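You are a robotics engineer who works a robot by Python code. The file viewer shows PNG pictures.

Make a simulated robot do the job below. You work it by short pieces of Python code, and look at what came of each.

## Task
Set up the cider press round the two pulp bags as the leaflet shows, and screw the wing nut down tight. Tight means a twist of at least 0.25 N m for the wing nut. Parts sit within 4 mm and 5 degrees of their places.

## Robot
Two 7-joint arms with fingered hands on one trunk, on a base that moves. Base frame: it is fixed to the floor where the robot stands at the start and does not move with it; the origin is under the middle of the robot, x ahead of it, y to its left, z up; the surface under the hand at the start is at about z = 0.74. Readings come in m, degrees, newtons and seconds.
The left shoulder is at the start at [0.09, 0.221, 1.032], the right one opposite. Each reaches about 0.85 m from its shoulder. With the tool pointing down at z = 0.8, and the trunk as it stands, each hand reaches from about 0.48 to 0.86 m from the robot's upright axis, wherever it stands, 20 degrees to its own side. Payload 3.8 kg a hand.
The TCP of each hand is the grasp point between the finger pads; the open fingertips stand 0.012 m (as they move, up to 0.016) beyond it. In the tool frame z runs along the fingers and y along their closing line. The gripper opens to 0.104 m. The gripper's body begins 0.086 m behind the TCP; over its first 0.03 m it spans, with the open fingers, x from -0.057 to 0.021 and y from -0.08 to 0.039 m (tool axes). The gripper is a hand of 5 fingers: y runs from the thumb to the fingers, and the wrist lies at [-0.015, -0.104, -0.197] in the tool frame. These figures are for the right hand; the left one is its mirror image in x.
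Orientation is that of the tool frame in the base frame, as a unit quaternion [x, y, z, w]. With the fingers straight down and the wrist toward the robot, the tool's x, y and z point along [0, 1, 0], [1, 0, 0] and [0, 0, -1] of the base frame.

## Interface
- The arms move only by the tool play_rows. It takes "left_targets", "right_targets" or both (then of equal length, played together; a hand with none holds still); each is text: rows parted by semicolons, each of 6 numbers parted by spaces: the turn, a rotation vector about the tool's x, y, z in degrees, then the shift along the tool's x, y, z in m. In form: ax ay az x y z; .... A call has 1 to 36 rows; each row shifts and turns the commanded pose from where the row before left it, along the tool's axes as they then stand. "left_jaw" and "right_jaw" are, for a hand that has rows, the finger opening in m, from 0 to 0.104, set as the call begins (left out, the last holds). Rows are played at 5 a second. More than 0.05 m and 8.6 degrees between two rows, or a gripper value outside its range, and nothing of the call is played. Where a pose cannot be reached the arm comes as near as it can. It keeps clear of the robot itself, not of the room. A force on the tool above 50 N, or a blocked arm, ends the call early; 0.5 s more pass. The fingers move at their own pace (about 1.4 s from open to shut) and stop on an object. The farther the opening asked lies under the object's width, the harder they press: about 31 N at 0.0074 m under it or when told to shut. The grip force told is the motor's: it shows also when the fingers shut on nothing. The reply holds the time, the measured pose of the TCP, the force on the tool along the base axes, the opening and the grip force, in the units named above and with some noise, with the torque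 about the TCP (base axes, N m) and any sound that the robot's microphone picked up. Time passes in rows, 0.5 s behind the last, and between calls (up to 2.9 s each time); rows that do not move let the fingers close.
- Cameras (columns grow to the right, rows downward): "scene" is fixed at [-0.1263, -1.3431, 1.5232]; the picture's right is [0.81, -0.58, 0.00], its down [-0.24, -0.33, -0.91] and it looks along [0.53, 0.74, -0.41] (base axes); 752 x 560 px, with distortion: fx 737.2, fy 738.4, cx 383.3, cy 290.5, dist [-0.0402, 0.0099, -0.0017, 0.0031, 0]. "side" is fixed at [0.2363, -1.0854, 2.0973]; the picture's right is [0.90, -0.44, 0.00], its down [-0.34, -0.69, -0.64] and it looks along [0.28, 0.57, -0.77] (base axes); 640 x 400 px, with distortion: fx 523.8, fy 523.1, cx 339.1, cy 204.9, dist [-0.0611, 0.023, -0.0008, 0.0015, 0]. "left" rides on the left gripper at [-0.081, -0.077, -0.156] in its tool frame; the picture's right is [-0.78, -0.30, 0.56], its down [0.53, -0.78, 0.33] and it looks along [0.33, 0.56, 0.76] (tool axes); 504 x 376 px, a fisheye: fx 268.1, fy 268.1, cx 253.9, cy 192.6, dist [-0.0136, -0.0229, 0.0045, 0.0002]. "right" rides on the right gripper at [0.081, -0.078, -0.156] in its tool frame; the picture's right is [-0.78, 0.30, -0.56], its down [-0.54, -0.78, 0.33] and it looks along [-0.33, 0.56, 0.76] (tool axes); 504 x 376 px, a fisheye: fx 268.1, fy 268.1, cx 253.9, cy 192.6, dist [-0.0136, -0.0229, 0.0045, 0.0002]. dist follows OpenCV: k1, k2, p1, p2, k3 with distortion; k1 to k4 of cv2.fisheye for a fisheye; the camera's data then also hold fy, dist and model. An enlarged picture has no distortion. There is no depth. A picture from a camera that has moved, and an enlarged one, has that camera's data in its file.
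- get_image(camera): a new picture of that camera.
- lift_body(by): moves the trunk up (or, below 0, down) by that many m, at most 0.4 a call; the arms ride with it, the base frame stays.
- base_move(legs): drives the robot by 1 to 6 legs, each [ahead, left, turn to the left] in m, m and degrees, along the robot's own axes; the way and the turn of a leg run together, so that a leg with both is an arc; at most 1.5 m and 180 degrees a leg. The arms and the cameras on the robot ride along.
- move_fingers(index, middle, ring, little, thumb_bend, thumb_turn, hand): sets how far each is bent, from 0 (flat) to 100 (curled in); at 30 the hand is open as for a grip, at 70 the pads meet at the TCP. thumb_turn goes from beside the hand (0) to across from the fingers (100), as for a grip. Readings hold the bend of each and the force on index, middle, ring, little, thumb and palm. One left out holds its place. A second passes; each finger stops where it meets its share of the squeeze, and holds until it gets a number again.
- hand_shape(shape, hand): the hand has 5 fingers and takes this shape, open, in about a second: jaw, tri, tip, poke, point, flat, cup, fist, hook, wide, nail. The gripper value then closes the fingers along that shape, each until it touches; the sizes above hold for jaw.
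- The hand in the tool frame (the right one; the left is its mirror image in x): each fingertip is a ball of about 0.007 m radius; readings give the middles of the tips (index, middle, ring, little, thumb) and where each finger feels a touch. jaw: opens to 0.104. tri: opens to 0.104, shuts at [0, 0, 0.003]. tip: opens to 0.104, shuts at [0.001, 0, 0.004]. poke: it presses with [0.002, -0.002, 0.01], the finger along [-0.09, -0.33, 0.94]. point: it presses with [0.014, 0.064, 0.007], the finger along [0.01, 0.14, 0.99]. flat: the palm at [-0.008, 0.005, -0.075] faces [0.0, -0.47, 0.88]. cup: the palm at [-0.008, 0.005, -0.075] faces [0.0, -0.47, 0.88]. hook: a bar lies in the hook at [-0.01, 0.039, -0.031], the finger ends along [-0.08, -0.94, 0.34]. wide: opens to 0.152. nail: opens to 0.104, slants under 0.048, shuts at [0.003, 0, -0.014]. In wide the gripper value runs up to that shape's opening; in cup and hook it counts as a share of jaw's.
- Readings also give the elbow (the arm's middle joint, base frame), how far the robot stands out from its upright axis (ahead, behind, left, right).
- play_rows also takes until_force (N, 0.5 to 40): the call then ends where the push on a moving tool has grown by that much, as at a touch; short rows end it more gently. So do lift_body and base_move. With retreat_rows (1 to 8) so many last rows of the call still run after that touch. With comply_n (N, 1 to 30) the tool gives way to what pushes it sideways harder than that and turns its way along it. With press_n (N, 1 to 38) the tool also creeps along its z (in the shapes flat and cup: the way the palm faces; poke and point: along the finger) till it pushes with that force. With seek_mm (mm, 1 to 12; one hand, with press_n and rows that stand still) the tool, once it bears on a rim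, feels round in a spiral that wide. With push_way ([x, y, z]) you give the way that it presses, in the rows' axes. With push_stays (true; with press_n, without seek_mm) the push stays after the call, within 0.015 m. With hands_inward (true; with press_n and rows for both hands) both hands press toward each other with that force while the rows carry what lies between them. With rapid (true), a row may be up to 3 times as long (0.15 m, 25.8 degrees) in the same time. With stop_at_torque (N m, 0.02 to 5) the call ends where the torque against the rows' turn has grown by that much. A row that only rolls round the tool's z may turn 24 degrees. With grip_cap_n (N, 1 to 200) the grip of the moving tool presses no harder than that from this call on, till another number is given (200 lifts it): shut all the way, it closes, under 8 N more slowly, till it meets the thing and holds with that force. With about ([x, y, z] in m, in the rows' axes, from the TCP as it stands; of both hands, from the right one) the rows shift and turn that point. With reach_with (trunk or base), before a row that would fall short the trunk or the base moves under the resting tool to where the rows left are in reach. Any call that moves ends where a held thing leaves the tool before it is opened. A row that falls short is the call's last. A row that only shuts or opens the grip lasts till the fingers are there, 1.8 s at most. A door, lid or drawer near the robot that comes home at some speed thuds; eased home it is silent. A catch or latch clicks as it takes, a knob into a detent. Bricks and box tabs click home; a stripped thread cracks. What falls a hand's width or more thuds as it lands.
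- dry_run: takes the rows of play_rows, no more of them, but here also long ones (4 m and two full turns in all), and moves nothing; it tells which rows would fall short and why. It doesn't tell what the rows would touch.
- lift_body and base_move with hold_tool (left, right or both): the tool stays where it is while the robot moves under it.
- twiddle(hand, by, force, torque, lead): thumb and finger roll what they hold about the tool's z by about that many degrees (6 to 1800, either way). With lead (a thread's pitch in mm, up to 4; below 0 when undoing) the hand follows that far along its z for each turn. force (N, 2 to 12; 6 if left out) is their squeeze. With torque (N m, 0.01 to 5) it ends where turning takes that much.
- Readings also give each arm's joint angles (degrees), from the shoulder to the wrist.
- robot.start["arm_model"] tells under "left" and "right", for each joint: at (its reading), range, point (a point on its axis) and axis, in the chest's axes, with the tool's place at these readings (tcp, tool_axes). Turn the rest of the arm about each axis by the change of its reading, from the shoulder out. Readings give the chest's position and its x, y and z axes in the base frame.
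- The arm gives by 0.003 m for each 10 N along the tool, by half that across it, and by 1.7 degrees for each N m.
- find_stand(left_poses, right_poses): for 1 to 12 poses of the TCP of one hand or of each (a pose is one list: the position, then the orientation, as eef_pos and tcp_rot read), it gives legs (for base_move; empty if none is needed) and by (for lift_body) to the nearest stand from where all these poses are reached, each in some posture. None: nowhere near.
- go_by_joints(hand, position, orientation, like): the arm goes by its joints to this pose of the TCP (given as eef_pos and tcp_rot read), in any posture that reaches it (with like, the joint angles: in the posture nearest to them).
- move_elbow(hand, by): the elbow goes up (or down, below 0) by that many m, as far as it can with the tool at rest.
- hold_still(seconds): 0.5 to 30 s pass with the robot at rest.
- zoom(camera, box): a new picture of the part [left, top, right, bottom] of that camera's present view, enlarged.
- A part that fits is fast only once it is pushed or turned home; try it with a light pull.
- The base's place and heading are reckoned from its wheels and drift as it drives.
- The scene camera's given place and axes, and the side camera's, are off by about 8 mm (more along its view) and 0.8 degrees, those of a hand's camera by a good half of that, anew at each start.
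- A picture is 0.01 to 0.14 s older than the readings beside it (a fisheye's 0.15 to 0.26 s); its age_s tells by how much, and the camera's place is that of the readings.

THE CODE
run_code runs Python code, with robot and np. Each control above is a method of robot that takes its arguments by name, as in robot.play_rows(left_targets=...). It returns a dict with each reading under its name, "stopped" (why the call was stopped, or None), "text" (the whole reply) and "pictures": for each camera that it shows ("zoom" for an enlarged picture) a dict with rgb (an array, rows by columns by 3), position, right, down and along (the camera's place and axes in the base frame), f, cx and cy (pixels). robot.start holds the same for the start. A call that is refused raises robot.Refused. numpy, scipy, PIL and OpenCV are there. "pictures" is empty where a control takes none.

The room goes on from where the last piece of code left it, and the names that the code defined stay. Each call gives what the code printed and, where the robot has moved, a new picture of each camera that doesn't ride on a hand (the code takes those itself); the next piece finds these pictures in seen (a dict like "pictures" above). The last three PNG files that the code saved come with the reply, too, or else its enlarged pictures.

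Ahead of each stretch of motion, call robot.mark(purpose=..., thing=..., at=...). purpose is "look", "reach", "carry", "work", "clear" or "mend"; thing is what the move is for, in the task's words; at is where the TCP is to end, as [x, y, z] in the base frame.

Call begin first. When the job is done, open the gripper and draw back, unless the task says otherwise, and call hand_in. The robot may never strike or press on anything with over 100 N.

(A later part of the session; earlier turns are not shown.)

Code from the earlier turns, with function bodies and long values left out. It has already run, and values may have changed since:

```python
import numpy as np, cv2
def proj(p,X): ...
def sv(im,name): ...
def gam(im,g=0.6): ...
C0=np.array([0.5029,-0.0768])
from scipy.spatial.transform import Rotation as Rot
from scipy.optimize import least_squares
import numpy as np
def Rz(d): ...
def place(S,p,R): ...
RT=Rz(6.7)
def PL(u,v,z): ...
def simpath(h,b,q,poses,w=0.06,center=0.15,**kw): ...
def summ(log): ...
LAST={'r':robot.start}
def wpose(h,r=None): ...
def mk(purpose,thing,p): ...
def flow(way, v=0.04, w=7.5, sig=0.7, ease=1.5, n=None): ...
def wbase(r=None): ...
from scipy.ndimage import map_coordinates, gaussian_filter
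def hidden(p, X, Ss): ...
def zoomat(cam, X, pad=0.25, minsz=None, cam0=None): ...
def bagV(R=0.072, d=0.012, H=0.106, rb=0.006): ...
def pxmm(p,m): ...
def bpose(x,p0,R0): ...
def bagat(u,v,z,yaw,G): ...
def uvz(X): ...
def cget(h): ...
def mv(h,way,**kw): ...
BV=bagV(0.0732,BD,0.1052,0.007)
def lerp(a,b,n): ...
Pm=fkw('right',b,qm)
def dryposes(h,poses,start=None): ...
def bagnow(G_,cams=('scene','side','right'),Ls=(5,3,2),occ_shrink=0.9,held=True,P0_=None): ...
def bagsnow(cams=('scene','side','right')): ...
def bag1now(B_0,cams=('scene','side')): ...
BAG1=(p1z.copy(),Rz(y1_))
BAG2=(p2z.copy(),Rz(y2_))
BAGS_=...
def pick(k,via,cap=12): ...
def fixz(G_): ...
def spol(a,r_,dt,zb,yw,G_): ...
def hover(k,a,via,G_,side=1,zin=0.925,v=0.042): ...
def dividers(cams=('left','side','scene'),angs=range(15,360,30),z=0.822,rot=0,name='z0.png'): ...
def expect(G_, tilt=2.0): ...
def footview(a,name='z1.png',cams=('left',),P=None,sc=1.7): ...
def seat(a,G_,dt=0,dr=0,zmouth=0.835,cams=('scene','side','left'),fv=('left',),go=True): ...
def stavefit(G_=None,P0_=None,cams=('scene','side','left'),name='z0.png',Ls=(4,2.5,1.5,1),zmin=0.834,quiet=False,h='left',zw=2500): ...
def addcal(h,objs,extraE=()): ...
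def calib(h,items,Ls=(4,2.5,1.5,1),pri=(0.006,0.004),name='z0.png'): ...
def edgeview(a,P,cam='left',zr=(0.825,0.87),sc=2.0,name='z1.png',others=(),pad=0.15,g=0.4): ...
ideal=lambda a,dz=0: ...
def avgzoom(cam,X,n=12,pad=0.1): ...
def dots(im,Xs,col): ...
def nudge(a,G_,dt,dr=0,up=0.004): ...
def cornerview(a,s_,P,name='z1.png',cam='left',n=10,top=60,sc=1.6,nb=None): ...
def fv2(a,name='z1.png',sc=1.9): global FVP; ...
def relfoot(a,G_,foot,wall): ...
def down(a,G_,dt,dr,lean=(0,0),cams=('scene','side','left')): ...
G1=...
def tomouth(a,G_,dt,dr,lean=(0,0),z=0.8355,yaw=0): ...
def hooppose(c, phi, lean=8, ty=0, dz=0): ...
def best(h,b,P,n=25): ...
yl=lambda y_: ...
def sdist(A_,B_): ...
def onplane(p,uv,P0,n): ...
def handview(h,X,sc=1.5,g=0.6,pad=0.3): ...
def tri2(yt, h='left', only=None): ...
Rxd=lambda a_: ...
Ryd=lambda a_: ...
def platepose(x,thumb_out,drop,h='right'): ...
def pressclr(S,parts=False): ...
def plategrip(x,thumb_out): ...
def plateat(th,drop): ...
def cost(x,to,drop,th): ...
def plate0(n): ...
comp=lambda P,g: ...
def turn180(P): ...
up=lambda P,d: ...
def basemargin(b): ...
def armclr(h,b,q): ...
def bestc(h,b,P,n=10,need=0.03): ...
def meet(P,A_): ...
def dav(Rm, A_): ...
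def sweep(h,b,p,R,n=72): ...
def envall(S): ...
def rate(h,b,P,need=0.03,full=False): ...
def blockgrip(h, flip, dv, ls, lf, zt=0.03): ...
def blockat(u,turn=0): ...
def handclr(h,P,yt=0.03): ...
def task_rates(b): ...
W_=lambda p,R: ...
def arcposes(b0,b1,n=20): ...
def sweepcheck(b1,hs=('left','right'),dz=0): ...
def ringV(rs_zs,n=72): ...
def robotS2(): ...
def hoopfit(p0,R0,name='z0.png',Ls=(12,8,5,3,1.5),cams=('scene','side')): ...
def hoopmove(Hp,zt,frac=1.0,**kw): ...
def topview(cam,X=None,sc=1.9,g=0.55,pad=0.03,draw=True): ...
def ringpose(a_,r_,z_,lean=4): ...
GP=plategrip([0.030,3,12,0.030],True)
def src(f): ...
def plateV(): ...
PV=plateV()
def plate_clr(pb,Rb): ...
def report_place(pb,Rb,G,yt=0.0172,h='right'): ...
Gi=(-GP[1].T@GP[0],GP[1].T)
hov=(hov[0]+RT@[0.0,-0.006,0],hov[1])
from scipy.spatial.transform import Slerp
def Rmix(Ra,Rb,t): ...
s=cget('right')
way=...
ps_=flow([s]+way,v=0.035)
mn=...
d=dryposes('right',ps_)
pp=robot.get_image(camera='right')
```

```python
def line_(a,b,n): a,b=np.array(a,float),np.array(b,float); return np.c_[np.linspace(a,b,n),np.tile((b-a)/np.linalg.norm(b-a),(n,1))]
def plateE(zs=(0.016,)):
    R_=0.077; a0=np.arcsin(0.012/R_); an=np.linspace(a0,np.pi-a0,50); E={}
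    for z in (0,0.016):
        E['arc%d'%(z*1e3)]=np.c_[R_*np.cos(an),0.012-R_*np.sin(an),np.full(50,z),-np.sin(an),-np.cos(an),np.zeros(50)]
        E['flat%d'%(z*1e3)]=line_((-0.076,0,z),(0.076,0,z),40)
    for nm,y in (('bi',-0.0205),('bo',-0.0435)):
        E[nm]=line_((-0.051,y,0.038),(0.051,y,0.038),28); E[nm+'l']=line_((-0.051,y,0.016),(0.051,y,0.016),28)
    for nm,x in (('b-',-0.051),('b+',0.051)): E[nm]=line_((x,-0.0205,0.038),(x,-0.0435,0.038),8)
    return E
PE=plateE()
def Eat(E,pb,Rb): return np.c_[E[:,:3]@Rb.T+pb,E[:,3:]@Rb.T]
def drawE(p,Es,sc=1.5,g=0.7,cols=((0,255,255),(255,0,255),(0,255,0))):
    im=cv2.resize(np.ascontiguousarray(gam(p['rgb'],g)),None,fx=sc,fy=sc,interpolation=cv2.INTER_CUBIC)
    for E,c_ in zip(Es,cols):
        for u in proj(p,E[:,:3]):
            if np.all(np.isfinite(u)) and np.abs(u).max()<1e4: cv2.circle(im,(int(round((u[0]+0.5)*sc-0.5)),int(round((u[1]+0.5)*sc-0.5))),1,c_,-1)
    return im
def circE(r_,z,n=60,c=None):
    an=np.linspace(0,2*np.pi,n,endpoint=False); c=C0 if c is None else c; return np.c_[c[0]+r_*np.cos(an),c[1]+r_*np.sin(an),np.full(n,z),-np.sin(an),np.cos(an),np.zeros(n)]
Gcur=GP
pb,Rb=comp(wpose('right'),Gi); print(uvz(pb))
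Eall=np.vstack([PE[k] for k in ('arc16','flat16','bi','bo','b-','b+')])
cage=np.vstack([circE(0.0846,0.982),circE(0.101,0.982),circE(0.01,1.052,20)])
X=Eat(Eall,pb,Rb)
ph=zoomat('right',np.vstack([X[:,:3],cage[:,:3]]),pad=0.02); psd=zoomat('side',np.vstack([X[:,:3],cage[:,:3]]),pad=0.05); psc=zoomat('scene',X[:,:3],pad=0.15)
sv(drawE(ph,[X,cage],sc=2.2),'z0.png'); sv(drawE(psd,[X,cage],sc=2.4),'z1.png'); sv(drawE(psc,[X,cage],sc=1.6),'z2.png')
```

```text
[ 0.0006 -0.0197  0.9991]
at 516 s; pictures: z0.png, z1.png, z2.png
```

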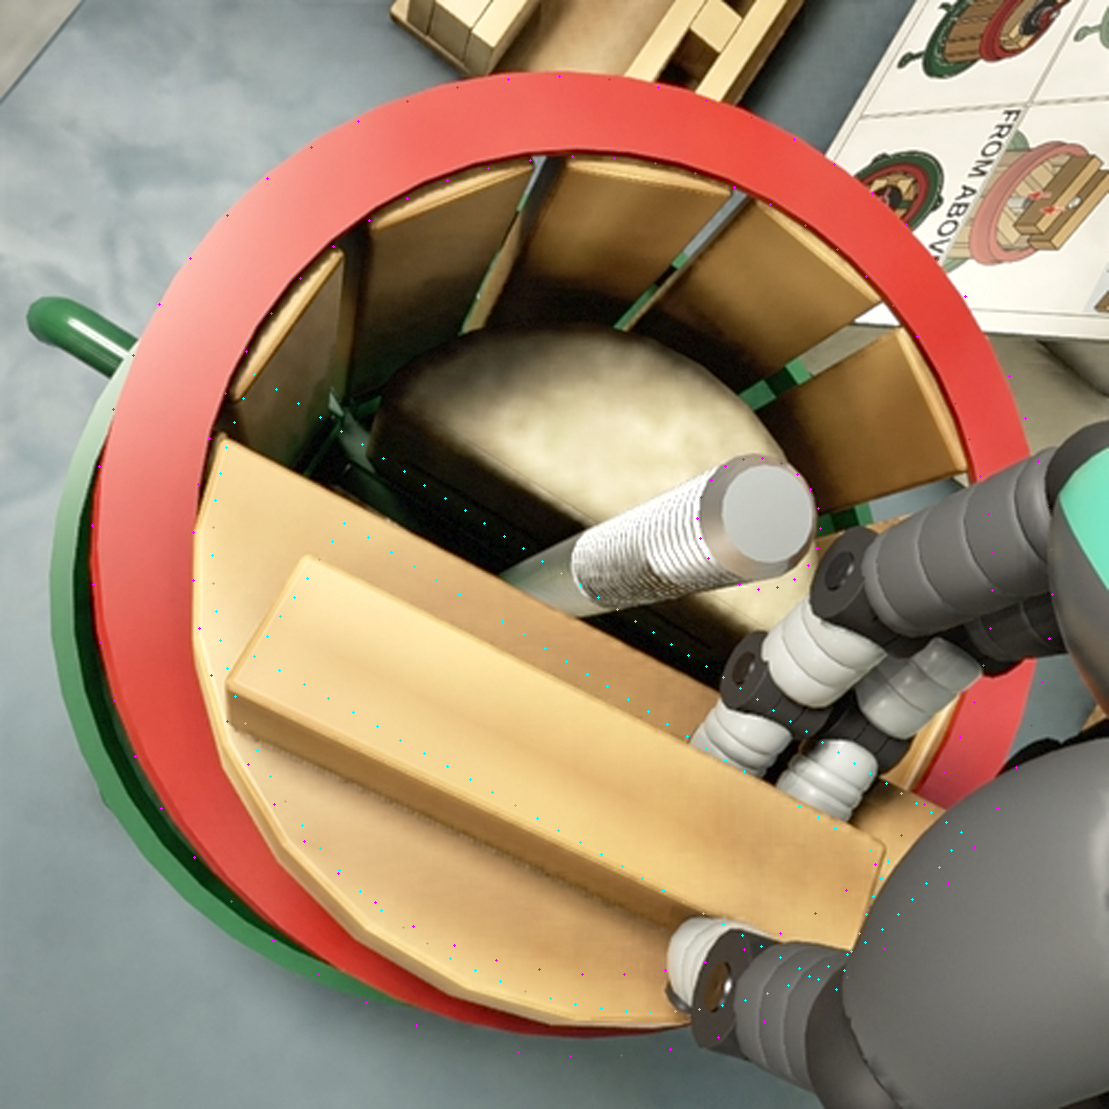

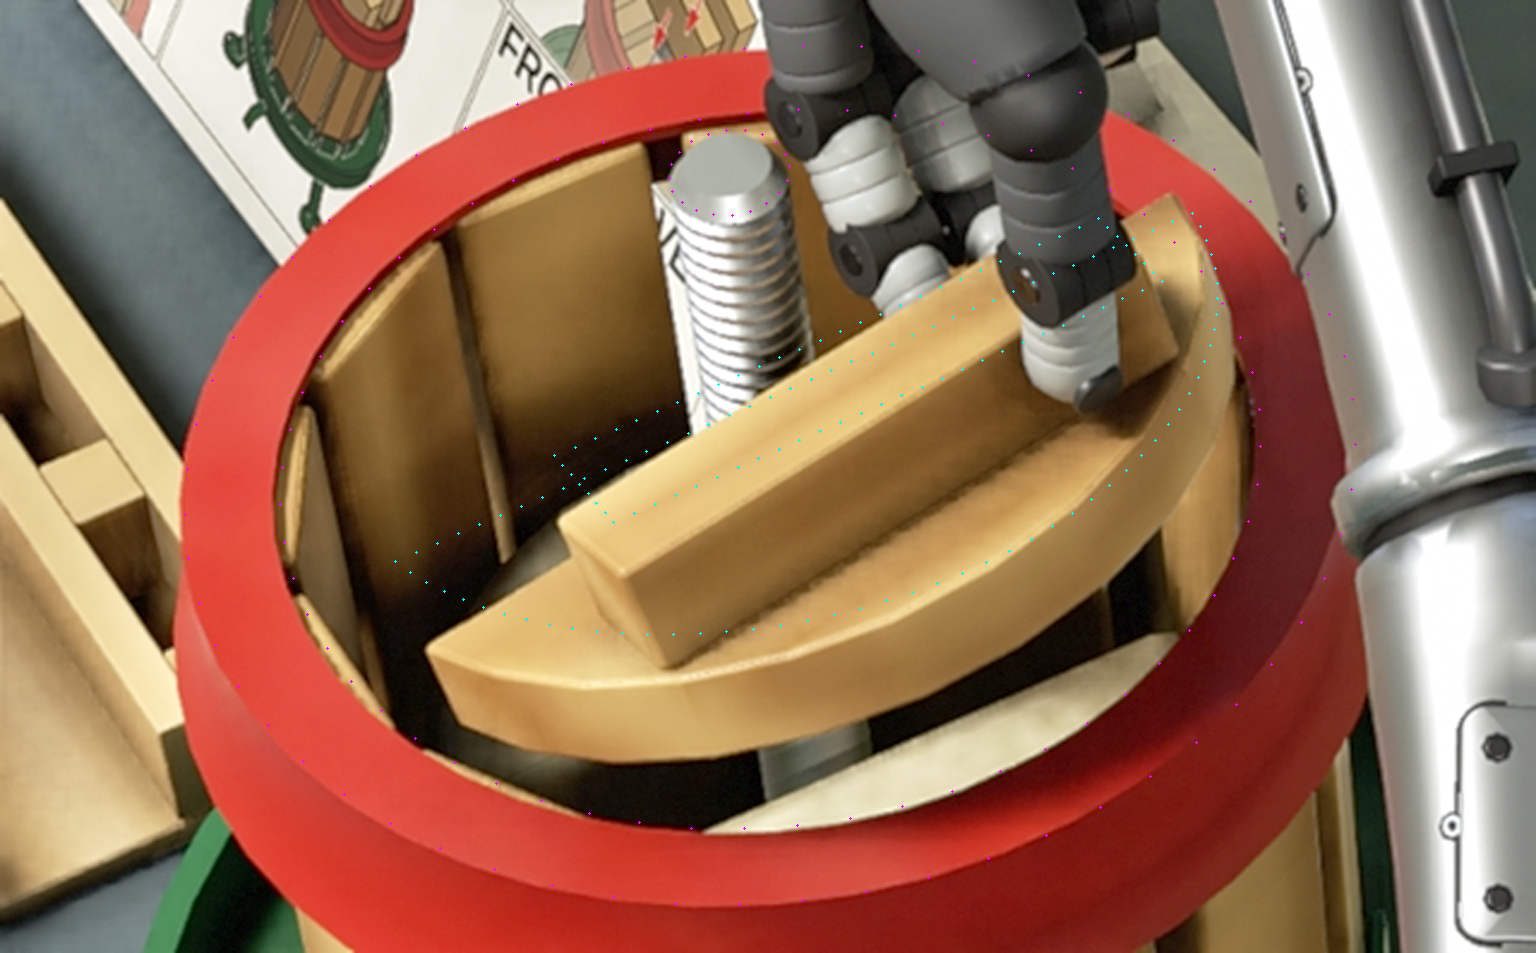

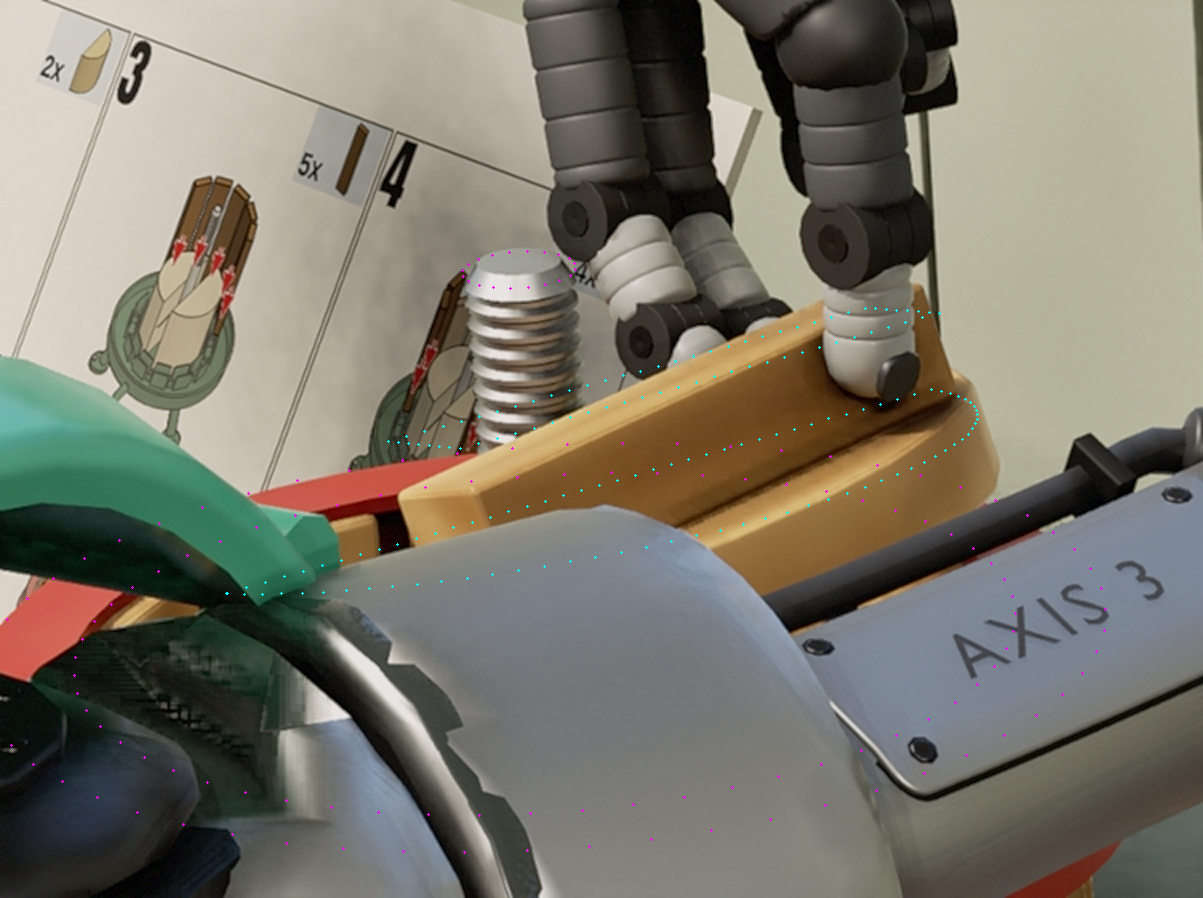

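```python
def unsc(uv,sc): return (np.array(uv,float)+0.5)/sc-0.5
def ptfit(obs,pb0,Rb0):
    def f_(x):
        pb,Rb=bpose(x,pb0,Rb0); return np.concatenate([(proj(p,(Rb@np.array(X)+pb)[None])[0]-uv)/pxmm(p,pb) for p,X,uv in obs])
    s_=least_squares(f_,np.zeros(6),x_scale=[1e-3]*3+[1e-2]*3); return bpose(s_.x,pb0,Rb0),np.round(s_.fun.reshape(-1,2),1)
def edgefit(items,pb0,Rb0,Ls=(3,2,1.2,0.8),occ=None,free=None,prior=(0.01,0.2)):
    # items: (picture, edges in the body frame); strongest edge along the normal within L mm
    pb,Rb=pb0,Rb0
    G_=[gaussian_filter(np.sqrt(p['rgb'].astype(float)/255),(1,1,0)) for p,E in items]
    for L in Ls:
        data=[]
        for (p,E),im in zip(items,G_):
            W=Eat(E,pb,Rb); u=proj(p,W[:,:3]); t=proj(p,W[:,:3]+W[:,3:]*1e-4)-u; t/=np.linalg.norm(t,axis=1)[:,None]; n=np.c_[-t[:,1],t[:,0]]
            k=pxmm(p,W[:,:3].mean(0)); ss=np.arange(-L*k,L*k+0.01,0.25); H,Wd=im.shape[:2]
            ok=(u[:,0]>L*k+3)&(u[:,0]<Wd-L*k-3)&(u[:,1]>L*k+3)&(u[:,1]<H-L*k-3)
            if occ is not None: ok&=~hidden(p,W[:,:3],occ)
            Q=u[:,None,None]+ss[None,:,None,None]*n[:,None,None]+np.array([-2,0,2])[None,None,:,None]*t[:,None,None]
            V=np.stack([map_coordinates(im[...,c],[Q[...,1],Q[...,0]],order=1,mode='nearest').mean(2) for c in range(3)],-1)
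            g=np.linalg.norm(np.gradient(V,axis=1),axis=2)*4; j=g.argmax(1); st=g.max(1); ok&=(j>0)&(j<len(ss)-1)&(st>0.012)
            data.append((p,E[ok],(u+ss[j][:,None]*n)[ok],n[ok],k,np.minimum(st[ok]/0.04,1)))
        def f_(x):
            p1,R1=bpose(x if free is None else free(x),pb,Rb)
            return np.concatenate([np.sum((proj(p,E[:,:3]@R1.T+p1)-q)*n,1)/k*w for p,E,q,n,k,w in data if len(E)]+[x[:3]/prior[0],x[3:]/prior[1]])
        s_=least_squares(f_,np.zeros(6),x_scale=[1e-3]*3+[1e-2]*3,loss='soft_l1',f_scale=0.3); pb,Rb=bpose(s_.x if free is None else free(s_.x),pb,Rb)
    return (pb,Rb),(len(s_.fun),round(float(np.median(np.abs(s_.fun))),2))
def pdesc(pb,Rb,far=False):
    M=RT.T@Rb
    if M[0,0]<0: M=Rz(180)@M
    return 'uvz %s yaw %.2f pitch(+x end up) %.2f round side up %.2f'%(np.round(uvz(pb)*1e3,1),np.degrees(np.arctan2(M[1,0],M[0,0])),np.degrees(np.arcsin(M[2,0])),-np.degrees(np.arcsin(M[2,1])))
obs=[(ph,(-0.076,0,0.016),unsc((223,436),2.2)),(ph,(-0.051,-0.0205,0.038),unsc((305,555),2.2)),(ph,(-0.051,-0.0435,0.038),unsc((226,682),2.2)),(ph,(0.051,-0.0205,0.038),unsc((885,845),2.2)),
(psd,(-0.076,0,0.016),unsc((426,650),2.4)),(psd,(0.076,0,0.016),unsc((1171,193),2.4)),(psd,(-0.051,-0.0205,0.038),unsc((558,517),2.4)),(psd,(-0.051,-0.0435,0.038),unsc((624,574),2.4)),(psd,(-0.051,-0.0435,0.016),unsc((667,668),2.4)),(psd,(0.051,-0.0435,0.016),unsc((1178,355),2.4)),
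(psc,(-0.051,-0.0205,0.038),unsc((398,493),1.6)),(psc,(-0.051,-0.0435,0.038),unsc((476,490),1.6)),(psc,(0.051,-0.0435,0.038),unsc((921,284),1.6))]
(pb1,Rb1),rs=ptfit(obs,pb,Rb); print(pdesc(pb1,Rb1),rs.tolist())
(pb2,Rb2),rs=ptfit(obs[4:],pb,Rb); print('fixed only',pdesc(pb2,Rb2),rs.tolist())
(pb3,Rb3),rs=ptfit(obs[:4],pb,Rb); print('hand only',pdesc(pb3,Rb3),rs.tolist())
cat=lambda *k: np.vstack([PE[i] for i in k])
(pb4,Rb4),st=edgefit([(ph,cat('arc16','flat16','bi','bo','b-','b+'))],pb1,Rb1,occ=robotS2()); print('hand edges',pdesc(pb4,Rb4),st)
(pb5,Rb5),st=edgefit([(psd,cat('arc16','arc0','bi','bo','b-','bol')),(psc,cat('bi','bo','bol'))],pb1,Rb1,occ=robotS2()); print('fixed edges',pdesc(pb5,Rb5),st)
sv(drawE(ph,[Eat(Eall,pb4,Rb4),cage],sc=2.2),'z0.png'); sv(drawE(psd,[Eat(np.vstack([Eall,PE['arc0']]),pb5,Rb5),cage],sc=2.4),'z1.png')
```

```text
uvz [  1.4 -24.9 996.2] yaw 4.61 pitch(+x end up) 5.82 round side up 16.58 [[-0.5, 0.1], [0.0, -0.6], [-0.5, 0.2], [0.3, -0.5], [0.2, -0.7], [0.7, -0.4], [0.6, -0.3], [0.0, -0.6], [0.6, 0.8], [0.3, 0.6], [-0.0, 0.4], [-0.6, 0.0], [-0.6, 0.2]]
fixed only uvz [  0.7 -25.4 996.6] yaw 4.99 pitch(+x end up) 5.59 round side up 16.66 [[-0.0, -0.3], [0.1, -0.3], [0.5, -0.0], [0.0, -0.5], [0.5, 1.0], [0.1, 0.6], [-0.0, 0.1], [-0.4, -0.4], [-0.8, -0.0]]
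hand only uvz [  1.6 -24.8 995.5] yaw 4.35 pitch(+x end up) 5.83 round side up 16.24 [[0.0, 0.1], [0.3, -0.4], [-0.3, 0.3], [-0.1, -0.1]]
hand edges uvz [   2.6  -25.5 1001.2] yaw 4.37 pitch(+x end up) 6.88 round side up 16.73 (112, 0.15)
fixed edges uvz [ -1.2 -23.4 997.3] yaw 5.43 pitch(+x end up) 5.02 round side up 13.71 (166, 0.11)
at 516 s; pictures: z0.png, z1.png
```

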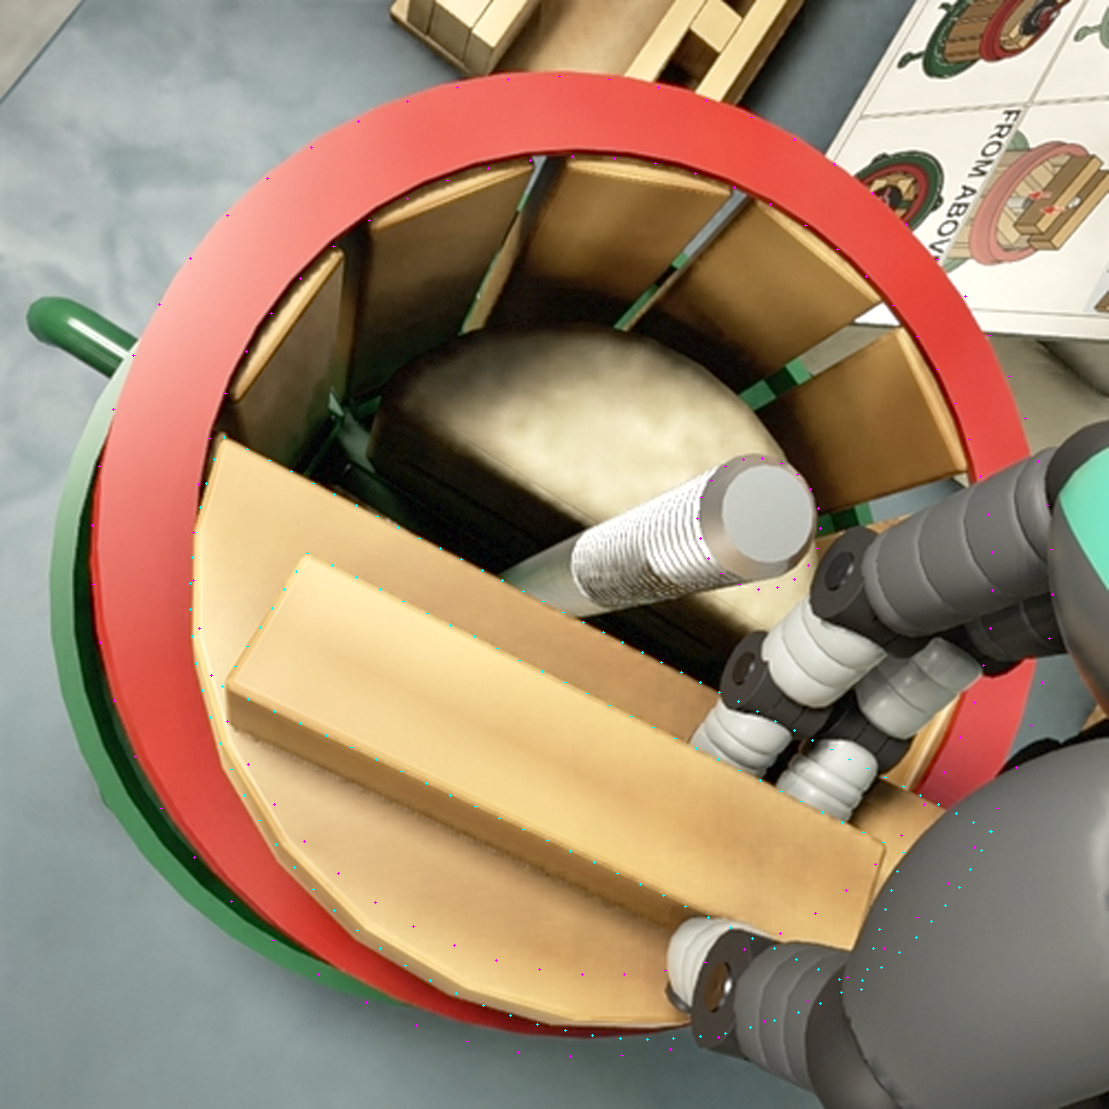

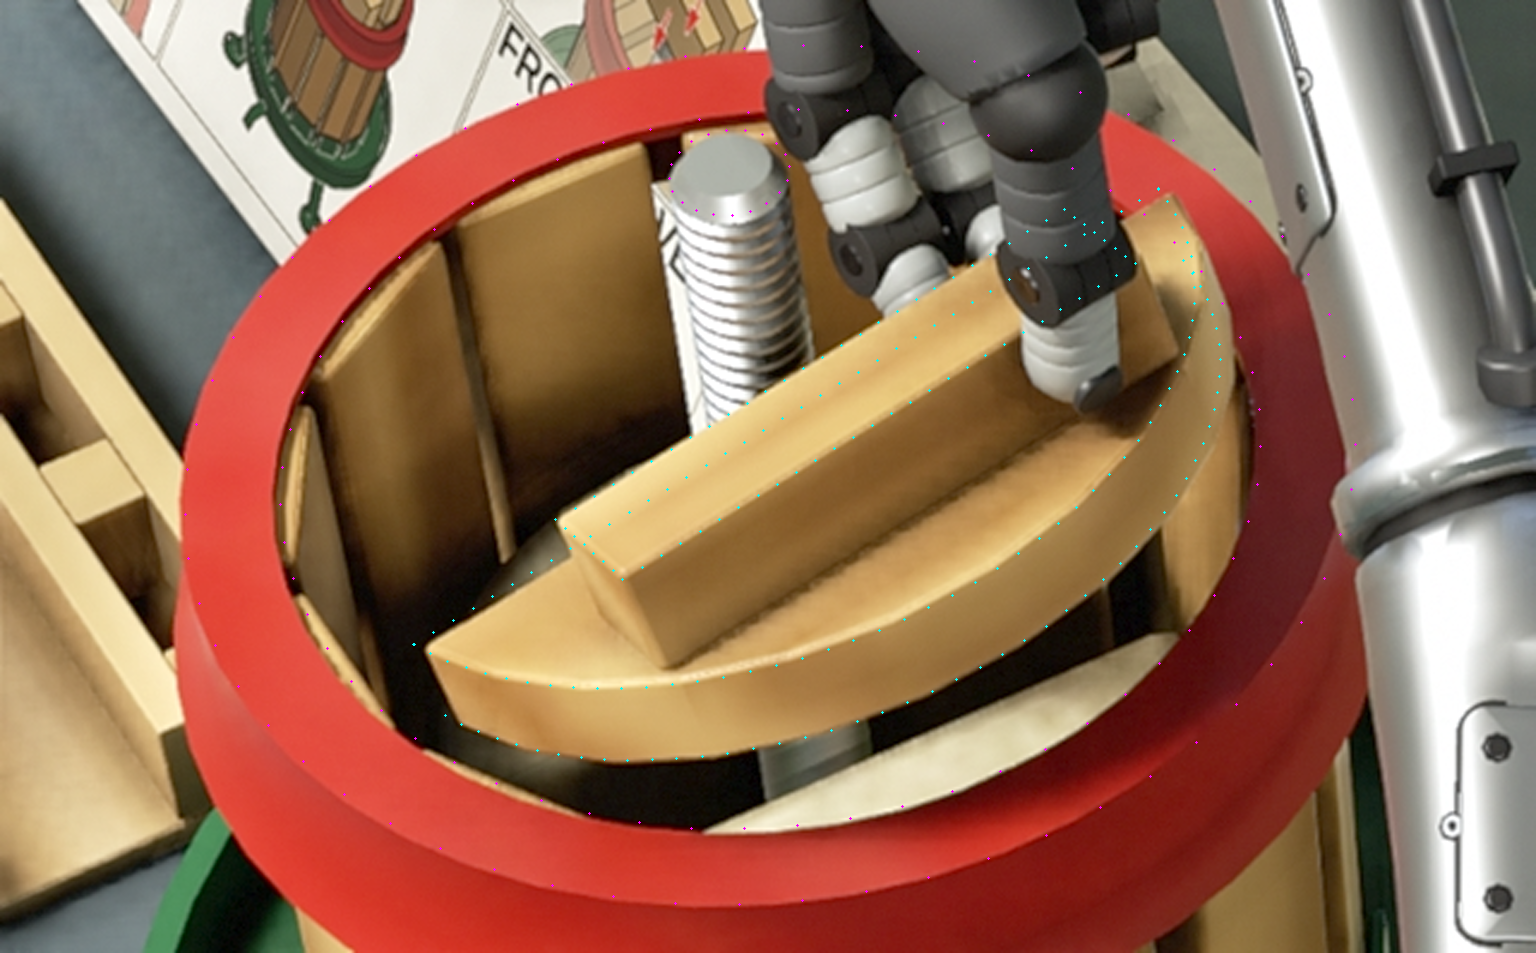

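```python
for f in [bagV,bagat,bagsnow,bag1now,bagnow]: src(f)
try:
    V_=bagV(); print(V_.min(0),V_.max(0)); T_=V_[V_[:,2]>V_[:,2].max()-0.002]; print(T_.min(0),T_.max(0))
except Exception as e: print(e)
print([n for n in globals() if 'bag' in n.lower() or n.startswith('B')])
```

```text
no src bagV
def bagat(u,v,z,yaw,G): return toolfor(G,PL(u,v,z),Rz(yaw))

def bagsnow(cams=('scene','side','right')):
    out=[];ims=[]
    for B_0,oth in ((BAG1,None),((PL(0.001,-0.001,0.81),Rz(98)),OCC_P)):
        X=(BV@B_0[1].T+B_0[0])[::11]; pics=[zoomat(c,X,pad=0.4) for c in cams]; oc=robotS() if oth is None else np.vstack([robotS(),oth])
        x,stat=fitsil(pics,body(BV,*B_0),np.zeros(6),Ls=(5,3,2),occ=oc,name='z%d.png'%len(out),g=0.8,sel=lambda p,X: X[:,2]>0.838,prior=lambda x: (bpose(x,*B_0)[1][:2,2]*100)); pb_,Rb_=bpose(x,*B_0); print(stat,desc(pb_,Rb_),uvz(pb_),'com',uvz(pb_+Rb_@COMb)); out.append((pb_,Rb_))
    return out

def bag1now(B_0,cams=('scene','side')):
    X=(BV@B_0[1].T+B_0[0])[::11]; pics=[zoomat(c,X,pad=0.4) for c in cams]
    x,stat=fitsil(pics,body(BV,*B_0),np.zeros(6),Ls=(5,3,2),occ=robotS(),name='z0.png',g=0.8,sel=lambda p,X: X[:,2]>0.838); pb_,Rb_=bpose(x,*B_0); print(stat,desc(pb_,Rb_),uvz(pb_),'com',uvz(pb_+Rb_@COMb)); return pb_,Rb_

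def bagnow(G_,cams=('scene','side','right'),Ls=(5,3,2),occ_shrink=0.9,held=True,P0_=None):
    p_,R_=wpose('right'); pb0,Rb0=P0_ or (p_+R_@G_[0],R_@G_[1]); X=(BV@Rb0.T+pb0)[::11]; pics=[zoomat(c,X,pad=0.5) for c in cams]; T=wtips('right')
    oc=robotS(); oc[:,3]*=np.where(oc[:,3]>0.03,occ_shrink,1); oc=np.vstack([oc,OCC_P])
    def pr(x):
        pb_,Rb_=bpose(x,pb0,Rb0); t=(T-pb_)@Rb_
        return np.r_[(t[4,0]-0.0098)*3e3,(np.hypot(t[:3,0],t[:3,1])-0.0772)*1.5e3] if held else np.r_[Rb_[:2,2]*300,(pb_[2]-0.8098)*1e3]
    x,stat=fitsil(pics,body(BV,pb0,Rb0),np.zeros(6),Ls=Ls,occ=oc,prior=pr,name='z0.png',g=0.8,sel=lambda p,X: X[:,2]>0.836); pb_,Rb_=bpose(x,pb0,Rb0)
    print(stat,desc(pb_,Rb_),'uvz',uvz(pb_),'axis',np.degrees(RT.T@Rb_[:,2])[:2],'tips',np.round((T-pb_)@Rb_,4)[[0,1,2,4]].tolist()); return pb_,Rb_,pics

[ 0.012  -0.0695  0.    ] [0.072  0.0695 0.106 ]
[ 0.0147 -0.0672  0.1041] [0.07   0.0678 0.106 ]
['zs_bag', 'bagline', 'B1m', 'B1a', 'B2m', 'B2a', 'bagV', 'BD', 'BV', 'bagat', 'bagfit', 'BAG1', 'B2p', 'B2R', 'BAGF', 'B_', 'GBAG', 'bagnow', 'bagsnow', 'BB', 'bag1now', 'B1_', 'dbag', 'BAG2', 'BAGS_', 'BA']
at 516 s; pictures: none, as the robot has not moved
```

```python
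for B__ in BAGS_:
    T_=BV[BV[:,2]>0.104]@B__[1].T+B__[0]; q_=np.array([uvz(t) for t in T_]); print(q_.min(0),q_.max(0))
def inv(P): return (-P[1].T@P[0],P[1].T)
Pm=(PL(0.0012,-0.025,0.9962),Rb1)
G1=comp(inv(Pm),cget('right')); print(G1[0],GP[0], np.degrees(Rot.from_matrix(G1[1]@GP[1].T).as_rotvec()))
def platepos(roll,pitch,drop,u=0,gap=0.0015,far=False,yaw=0):
    R_=Rz(yaw)@Ryd(-pitch)@Rxd(-roll); X=PV@R_.T; near=np.abs(X[:,0])<0.012
    p_=np.array([u-(X[:,0].max()+X[:,0].min())/2,-0.010-gap-X[near,1].max(),0]); Y=X+p_; on=(Y[:,1]<-0.0147)&(np.abs(Y[:,0])<0.068)
    p_[2]=0.915+drop-Y[on,2].min(); P=(PL(*p_),RT@R_)
    return turn180(P) if far else P
for roll in (8,12,16,20):
    for pitch in (0,3,6):
        print(roll,pitch,[report_place(*platepos(roll,pitch,0),G1,0.019)], report_place(*platepos(roll,pitch,0.04),G1))
```

```text
Traceback (most recent call last):
  File "code286", line 2, in <module>
    T_=BV[BV[:,2]>0.104]@B__[1].T+B__[0]; q_=np.array([uvz(t) for t in T_]); print(q_.min(0),q_.max(0))
       ~~~~~~~~~~~~~~~~~^~~~~~~~~
ValueError: matmul: Input operand 1 does not have enough dimensions (has 0, gufunc core with signature (n?,k),(k,m?)->(n?,m?) requires 1)
at 516 s; pictures: none, as the robot has not moved
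```

```python
for B__ in (BAG1,BAG2):
    T_=BV[BV[:,2]>0.104]@B__[1].T+B__[0]; q_=np.array([uvz(t) for t in T_]); print(q_.min(0),q_.max(0))
def inv(P): return (-P[1].T@P[0],P[1].T)
Pm=(PL(0.0012,-0.025,0.9962),Rb1)
G1=comp(inv(Pm),cget('right')); print(G1[0],GP[0], np.degrees(Rot.from_matrix(G1[1]@GP[1].T).as_rotvec()))
print(Ryd(-5)[:,0],Rxd(-10)[:,1])
def platepos(roll,pitch,drop,u=0,gap=0.0015,far=False,yaw=0):
    R_=Rz(yaw)@Ryd(-pitch)@Rxd(-roll); X=PV@R_.T; near=np.abs(X[:,0])<0.012
    p_=np.array([u-(X[:,0].max()+X[:,0].min())/2,-0.010-gap-X[near,1].max(),0]); Y=X+p_; on=(Y[:,1]<-0.0147)&(np.abs(Y[:,0])<0.068)
    p_[2]=0.915+drop-Y[on,2].min(); P=(PL(*p_),RT@R_)
    return turn180(P) if far else P
for roll in (8,12,16,20):
    for pitch in (0,3,6):
        print(roll,pitch,[report_place(*platepos(roll,pitch,0),G1,0.019)], report_place(*platepos(roll,pitch,0.04),G1))
```

```text
[-0.0645 -0.066   0.9139] [ 0.0659 -0.0141  0.915 ]
[-0.0637  0.0149  0.9143] [0.0667 0.0686 0.9155]
[ 0.0316 -0.0322  0.0326] [ 0.0302 -0.0312  0.0339] [ 4.4257  6.7767 -3.0266]
[0.9962 0.     0.0872] [-0.      0.9848 -0.1736]
8 0 [({'spin': 1.5, 'stave': 2.6, 'hoop': 17.1}, {'index': ('spin', 9.1), 'ring': ('stave', 0.0), 'little': ('hoop', -7.5), 'thumb': ('stave', -4.0)})] ({'spin': 1.5, 'stave': 2.6, 'hoop': 6.5}, {'index': ('spin', 9.4), 'thumb': ('stave', 10.4)})
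8 3 [({'spin': 1.5, 'stave': 2.6, 'hoop': 13.7}, {'index': ('spin', 6.8), 'ring': ('stave', 6.2), 'little': ('hoop', 0.3), 'thumb': ('stave', -2.6), 'palm': ('spin', 9.2)})] ({'spin': 1.5, 'stave': 2.6, 'hoop': 6.5}, {'index': ('spin', 7.0)})
8 6 [({'spin': 1.5, 'stave': 2.6, 'hoop': 10.7}, {'index': ('spin', 4.1), 'little': ('hoop', 8.3), 'thumb': ('stave', -0.6), 'palm': ('spin', 3.2)})] ({'spin': 1.5, 'stave': 2.6, 'hoop': 6.5}, {'index': ('spin', 4.1)})
12 0 [({'spin': 1.5, 'stave': 2.3, 'hoop': 11.7}, {'index': ('spin', 8.4), 'ring': ('stave', 3.9), 'little': ('hoop', -3.3), 'thumb': ('stave', -1.2)})] ({'spin': 1.5, 'stave': 2.3, 'hoop': 6.2}, {'index': ('spin', 8.8)})
12 3 [({'spin': 1.5, 'stave': 2.3, 'hoop': 10.1}, {'index': ('spin', 6.3), 'ring': ('stave', 9.6), 'little': ('hoop', 4.6), 'thumb': ('stave', 1.5), 'palm': ('spin', 9.6)})] ({'spin': 1.5, 'stave': 2.3, 'hoop': 6.1}, {'index': ('spin', 6.5)})
12 6 [({'spin': 1.5, 'stave': 2.2, 'hoop': 9.2}, {'index': ('spin', 3.8), 'thumb': ('stave', 4.3), 'palm': ('spin', 3.4)})] ({'spin': 1.5, 'stave': 2.2, 'hoop': 6.1}, {'index': ('spin', 3.9)})
16 0 [({'spin': 1.5, 'stave': 2.2, 'hoop': 11.0}, {'index': ('spin', 7.8), 'ring': ('stave', 4.1), 'little': ('hoop', -3.0), 'thumb': ('stave', 2.3)})] ({'spin': 1.5, 'stave': 2.2, 'hoop': 6.0}, {'index': ('spin', 8.1)})
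16 3 [({'spin': 1.5, 'stave': 2.0, 'hoop': 10.0}, {'index': ('spin', 5.9), 'ring': ('stave', 9.8), 'little': ('hoop', 5.0), 'thumb': ('stave', 5.1), 'palm': ('spin', 10.1)})] ({'spin': 1.5, 'stave': 2.0, 'hoop': 5.9}, {'index': ('spin', 6.0)})
16 6 [({'spin': 1.5, 'stave': 1.9, 'hoop': 9.0}, {'index': ('spin', 3.6), 'thumb': ('stave', 7.8), 'palm': ('spin', 3.8)})] ({'spin': 1.5, 'stave': 1.9, 'hoop': 5.8}, {'index': ('spin', 3.7)})
20 0 [({'spin': 1.5, 'stave': 2.0, 'hoop': 11.1}, {'index': ('spin', 7.4), 'ring': ('stave', 3.8), 'little': ('hoop', -3.0), 'thumb': ('stave', 6.3)})] ({'spin': 1.5, 'stave': 2.0, 'hoop': 5.8}, {'index': ('spin', 7.6)})
20 3 [({'spin': 1.5, 'stave': 2.0, 'hoop': 9.7}, {'index': ('spin', 5.5), 'ring': ('stave', 9.6), 'little': ('hoop', 5.2), 'thumb': ('stave', 8.8), 'palm': ('spin', 11.0)})] ({'spin': 1.5, 'stave': 2.0, 'hoop': 5.7}, {'index': ('spin', 5.6)})
20 6 [({'spin': 1.5, 'stave': 1.8, 'hoop': 8.8}, {'index': ('spin', 3.4), 'thumb': ('spin', 9.5), 'palm': ('spin', 5.6)})] ({'spin': 1.5, 'stave': 1.8, 'hoop': 5.6}, {'index': ('spin', 3.5)})
at 516 s; pictures: none, as the robot has not moved
```

```python
tp=lambda drop,G=None,roll=14,pitch=4.5,**k: comp(platepos(roll,pitch,drop,**k),G1 if G is None else G)
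T=tp(0.068,gap=0.002); print(np.round(T[0]-cget('right')[0],4))
mk('carry','half plate',tp(0)[0])
r=mv('right',[(tp(0.075,gap=0.002)[0],T[1]),T],fk=dict(v=0.004,w=2))
Gi1=inv(G1); pb,Rb=comp(cget('right'),Gi1); X=Eat(Eall,pb,Rb); print(pdesc(pb,Rb))
ph=zoomat('right',np.vstack([X[:,:3],cage[:,:3]]),pad=0.02); psd=zoomat('side',np.vstack([X[:,:3],cage[:,:3]]),pad=0.05)
Xh=Eat(Eall,*comp(wpose('right'),Gi1))
sv(drawE(ph,[Xh,cage],sc=2.2),'z0.png'); sv(drawE(psd,[X,cage],sc=2.4),'z1.png')
```

```text
[-0.0017  0.0048 -0.0097]
right t=517.2 stop: None p [ 0.5371 -0.1123  1.0303] yaw 93.8 z [-0.062 -0.371 -0.926] F [-0.1, -0.4, -1.2] M [0.02, -0.03, 0.0] w 0.0198 g 20.2 [10.3, 7.8, 0.1, 0.0, 17.7, 0.1] q [97.5, 25.0, -61.8, 81.8, 89.9, -101.6, -6.8] 
   >> right_touch: [[0.0081, 0.012, 0.0033], [-0.0089, 0.0118, 0.0032], -, -, [0.0001, -0.0132, 0.0027]]
   >> right joints allow a turn about the tool's z of: [150.0, -60.0]
   >> stops so far: 2
uvz [  0.6 -15.9 988.2] yaw -0.00 pitch(+x end up) 4.50 round side up 13.96
at 517 s; pictures: scene, side, z0.png, z1.png
```

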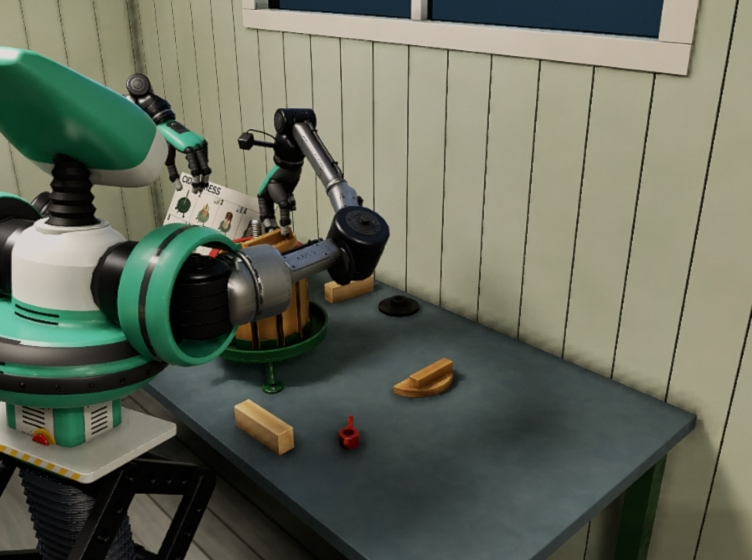

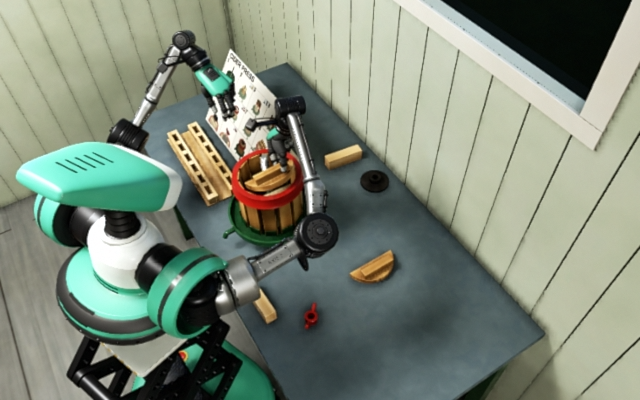

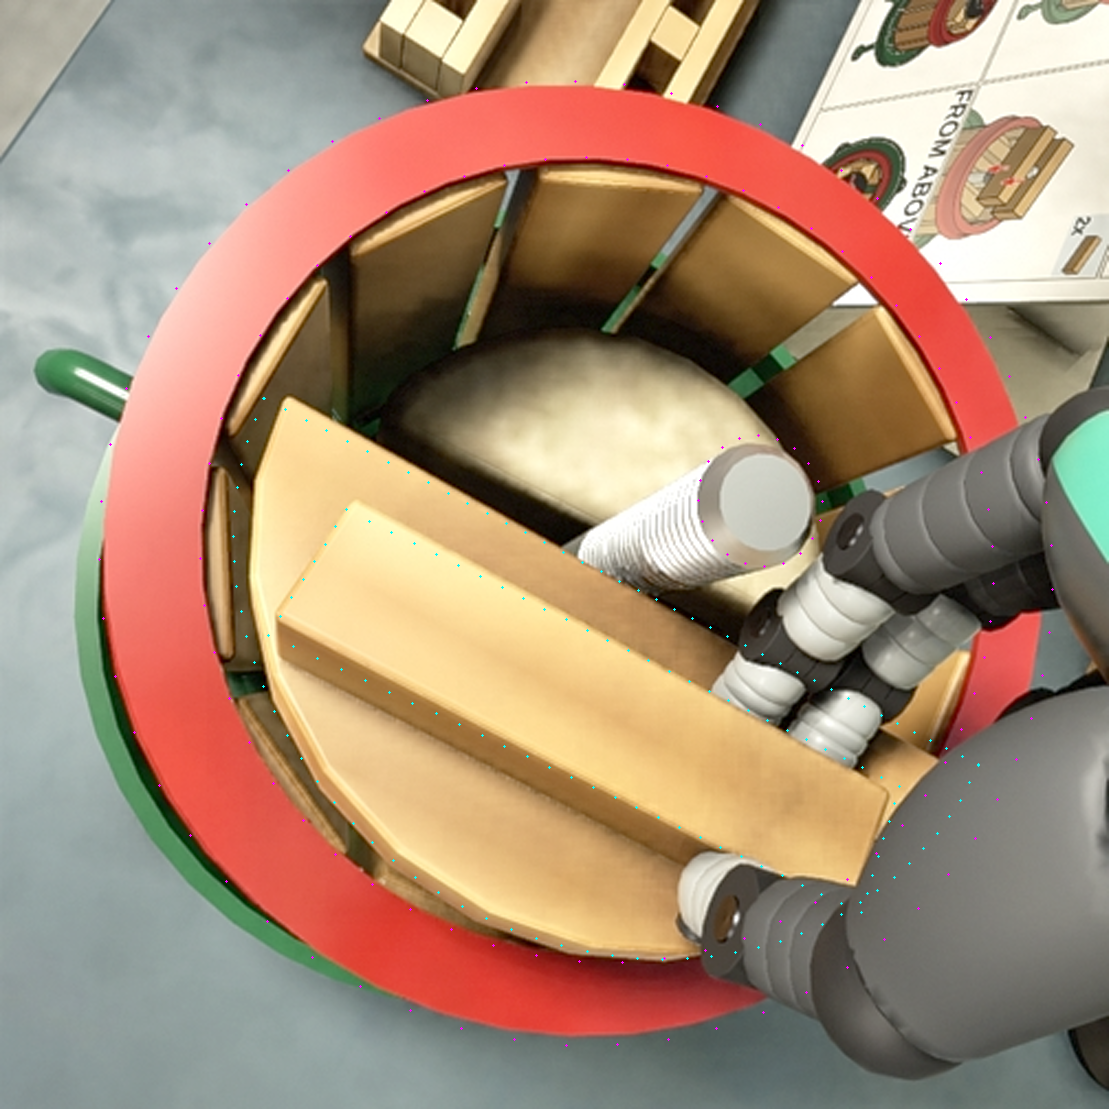

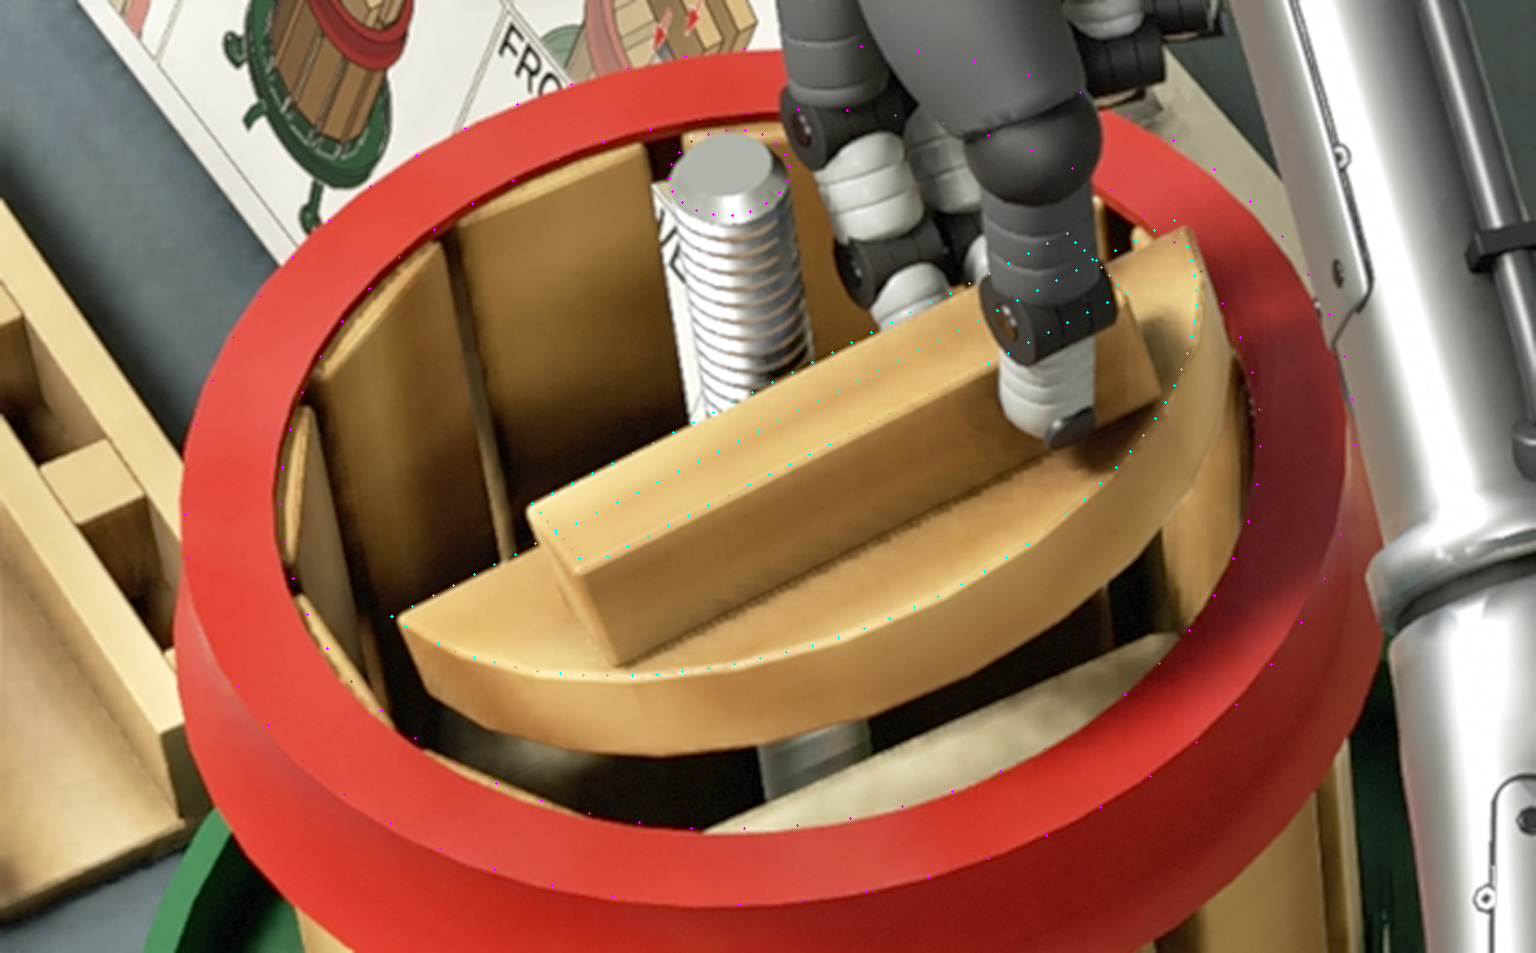

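```python
T=tp(-0.004,gap=0.0015,u=-0.0005)
r=mv('right',[tp(0.06,gap=0.0015,u=-0.0005),(tp(0.01,gap=0.0015,u=-0.0005)[0],T[1],0.008),(T[0],T[1],0.003)],fk=dict(v=0.008),until_force=3)
def look_plate(G,far=False):
    global ph,psd
    pb,Rb=comp(wpose('right'),inv(G)); X=Eat(Eall,pb,Rb); print(pdesc(pb,Rb))
    ph=zoomat('right',np.vstack([X[:,:3],cage[:,:3]]),pad=0.02); psd=zoomat('side',np.vstack([X[:,:3],cage[:,:3]]),pad=0.05)
    sv(drawE(ph,[X,cage],sc=2.2),'z0.png'); sv(drawE(psd,[X,cage],sc=2.4),'z1.png')
look_plate(G1); print(T[0])
```

```text
right t=520.9 stop: None p [ 0.5358 -0.1123  0.9606] yaw 93.9 z [-0.064 -0.372 -0.926] F [0.6, 0.4, 0.3] M [0.03, 0.03, -0.01] w 0.0192 g 20.3 [9.3, 8.6, 0.0, 0.0, 17.7, 0.0] q [91.0, 28.1, -65.3, 86.6, 86.7, -94.8, -7.2] 
   >> right_touch: [[0.0081, 0.0116, 0.0035], [-0.0092, 0.0115, 0.0031], -, -, [-0.002, -0.0129, 0.002]]
   >> right joints allow a turn about the tool's z of: [130.0, -70.0]
   >> stops so far: 2
uvz [ -0.2 -15.9 918.9] yaw 0.21 pitch(+x end up) 4.22 round side up 14.11
[ 0.5358 -0.112   0.9579]
at 521 s; pictures: scene, side, z0.png, z1.png
```

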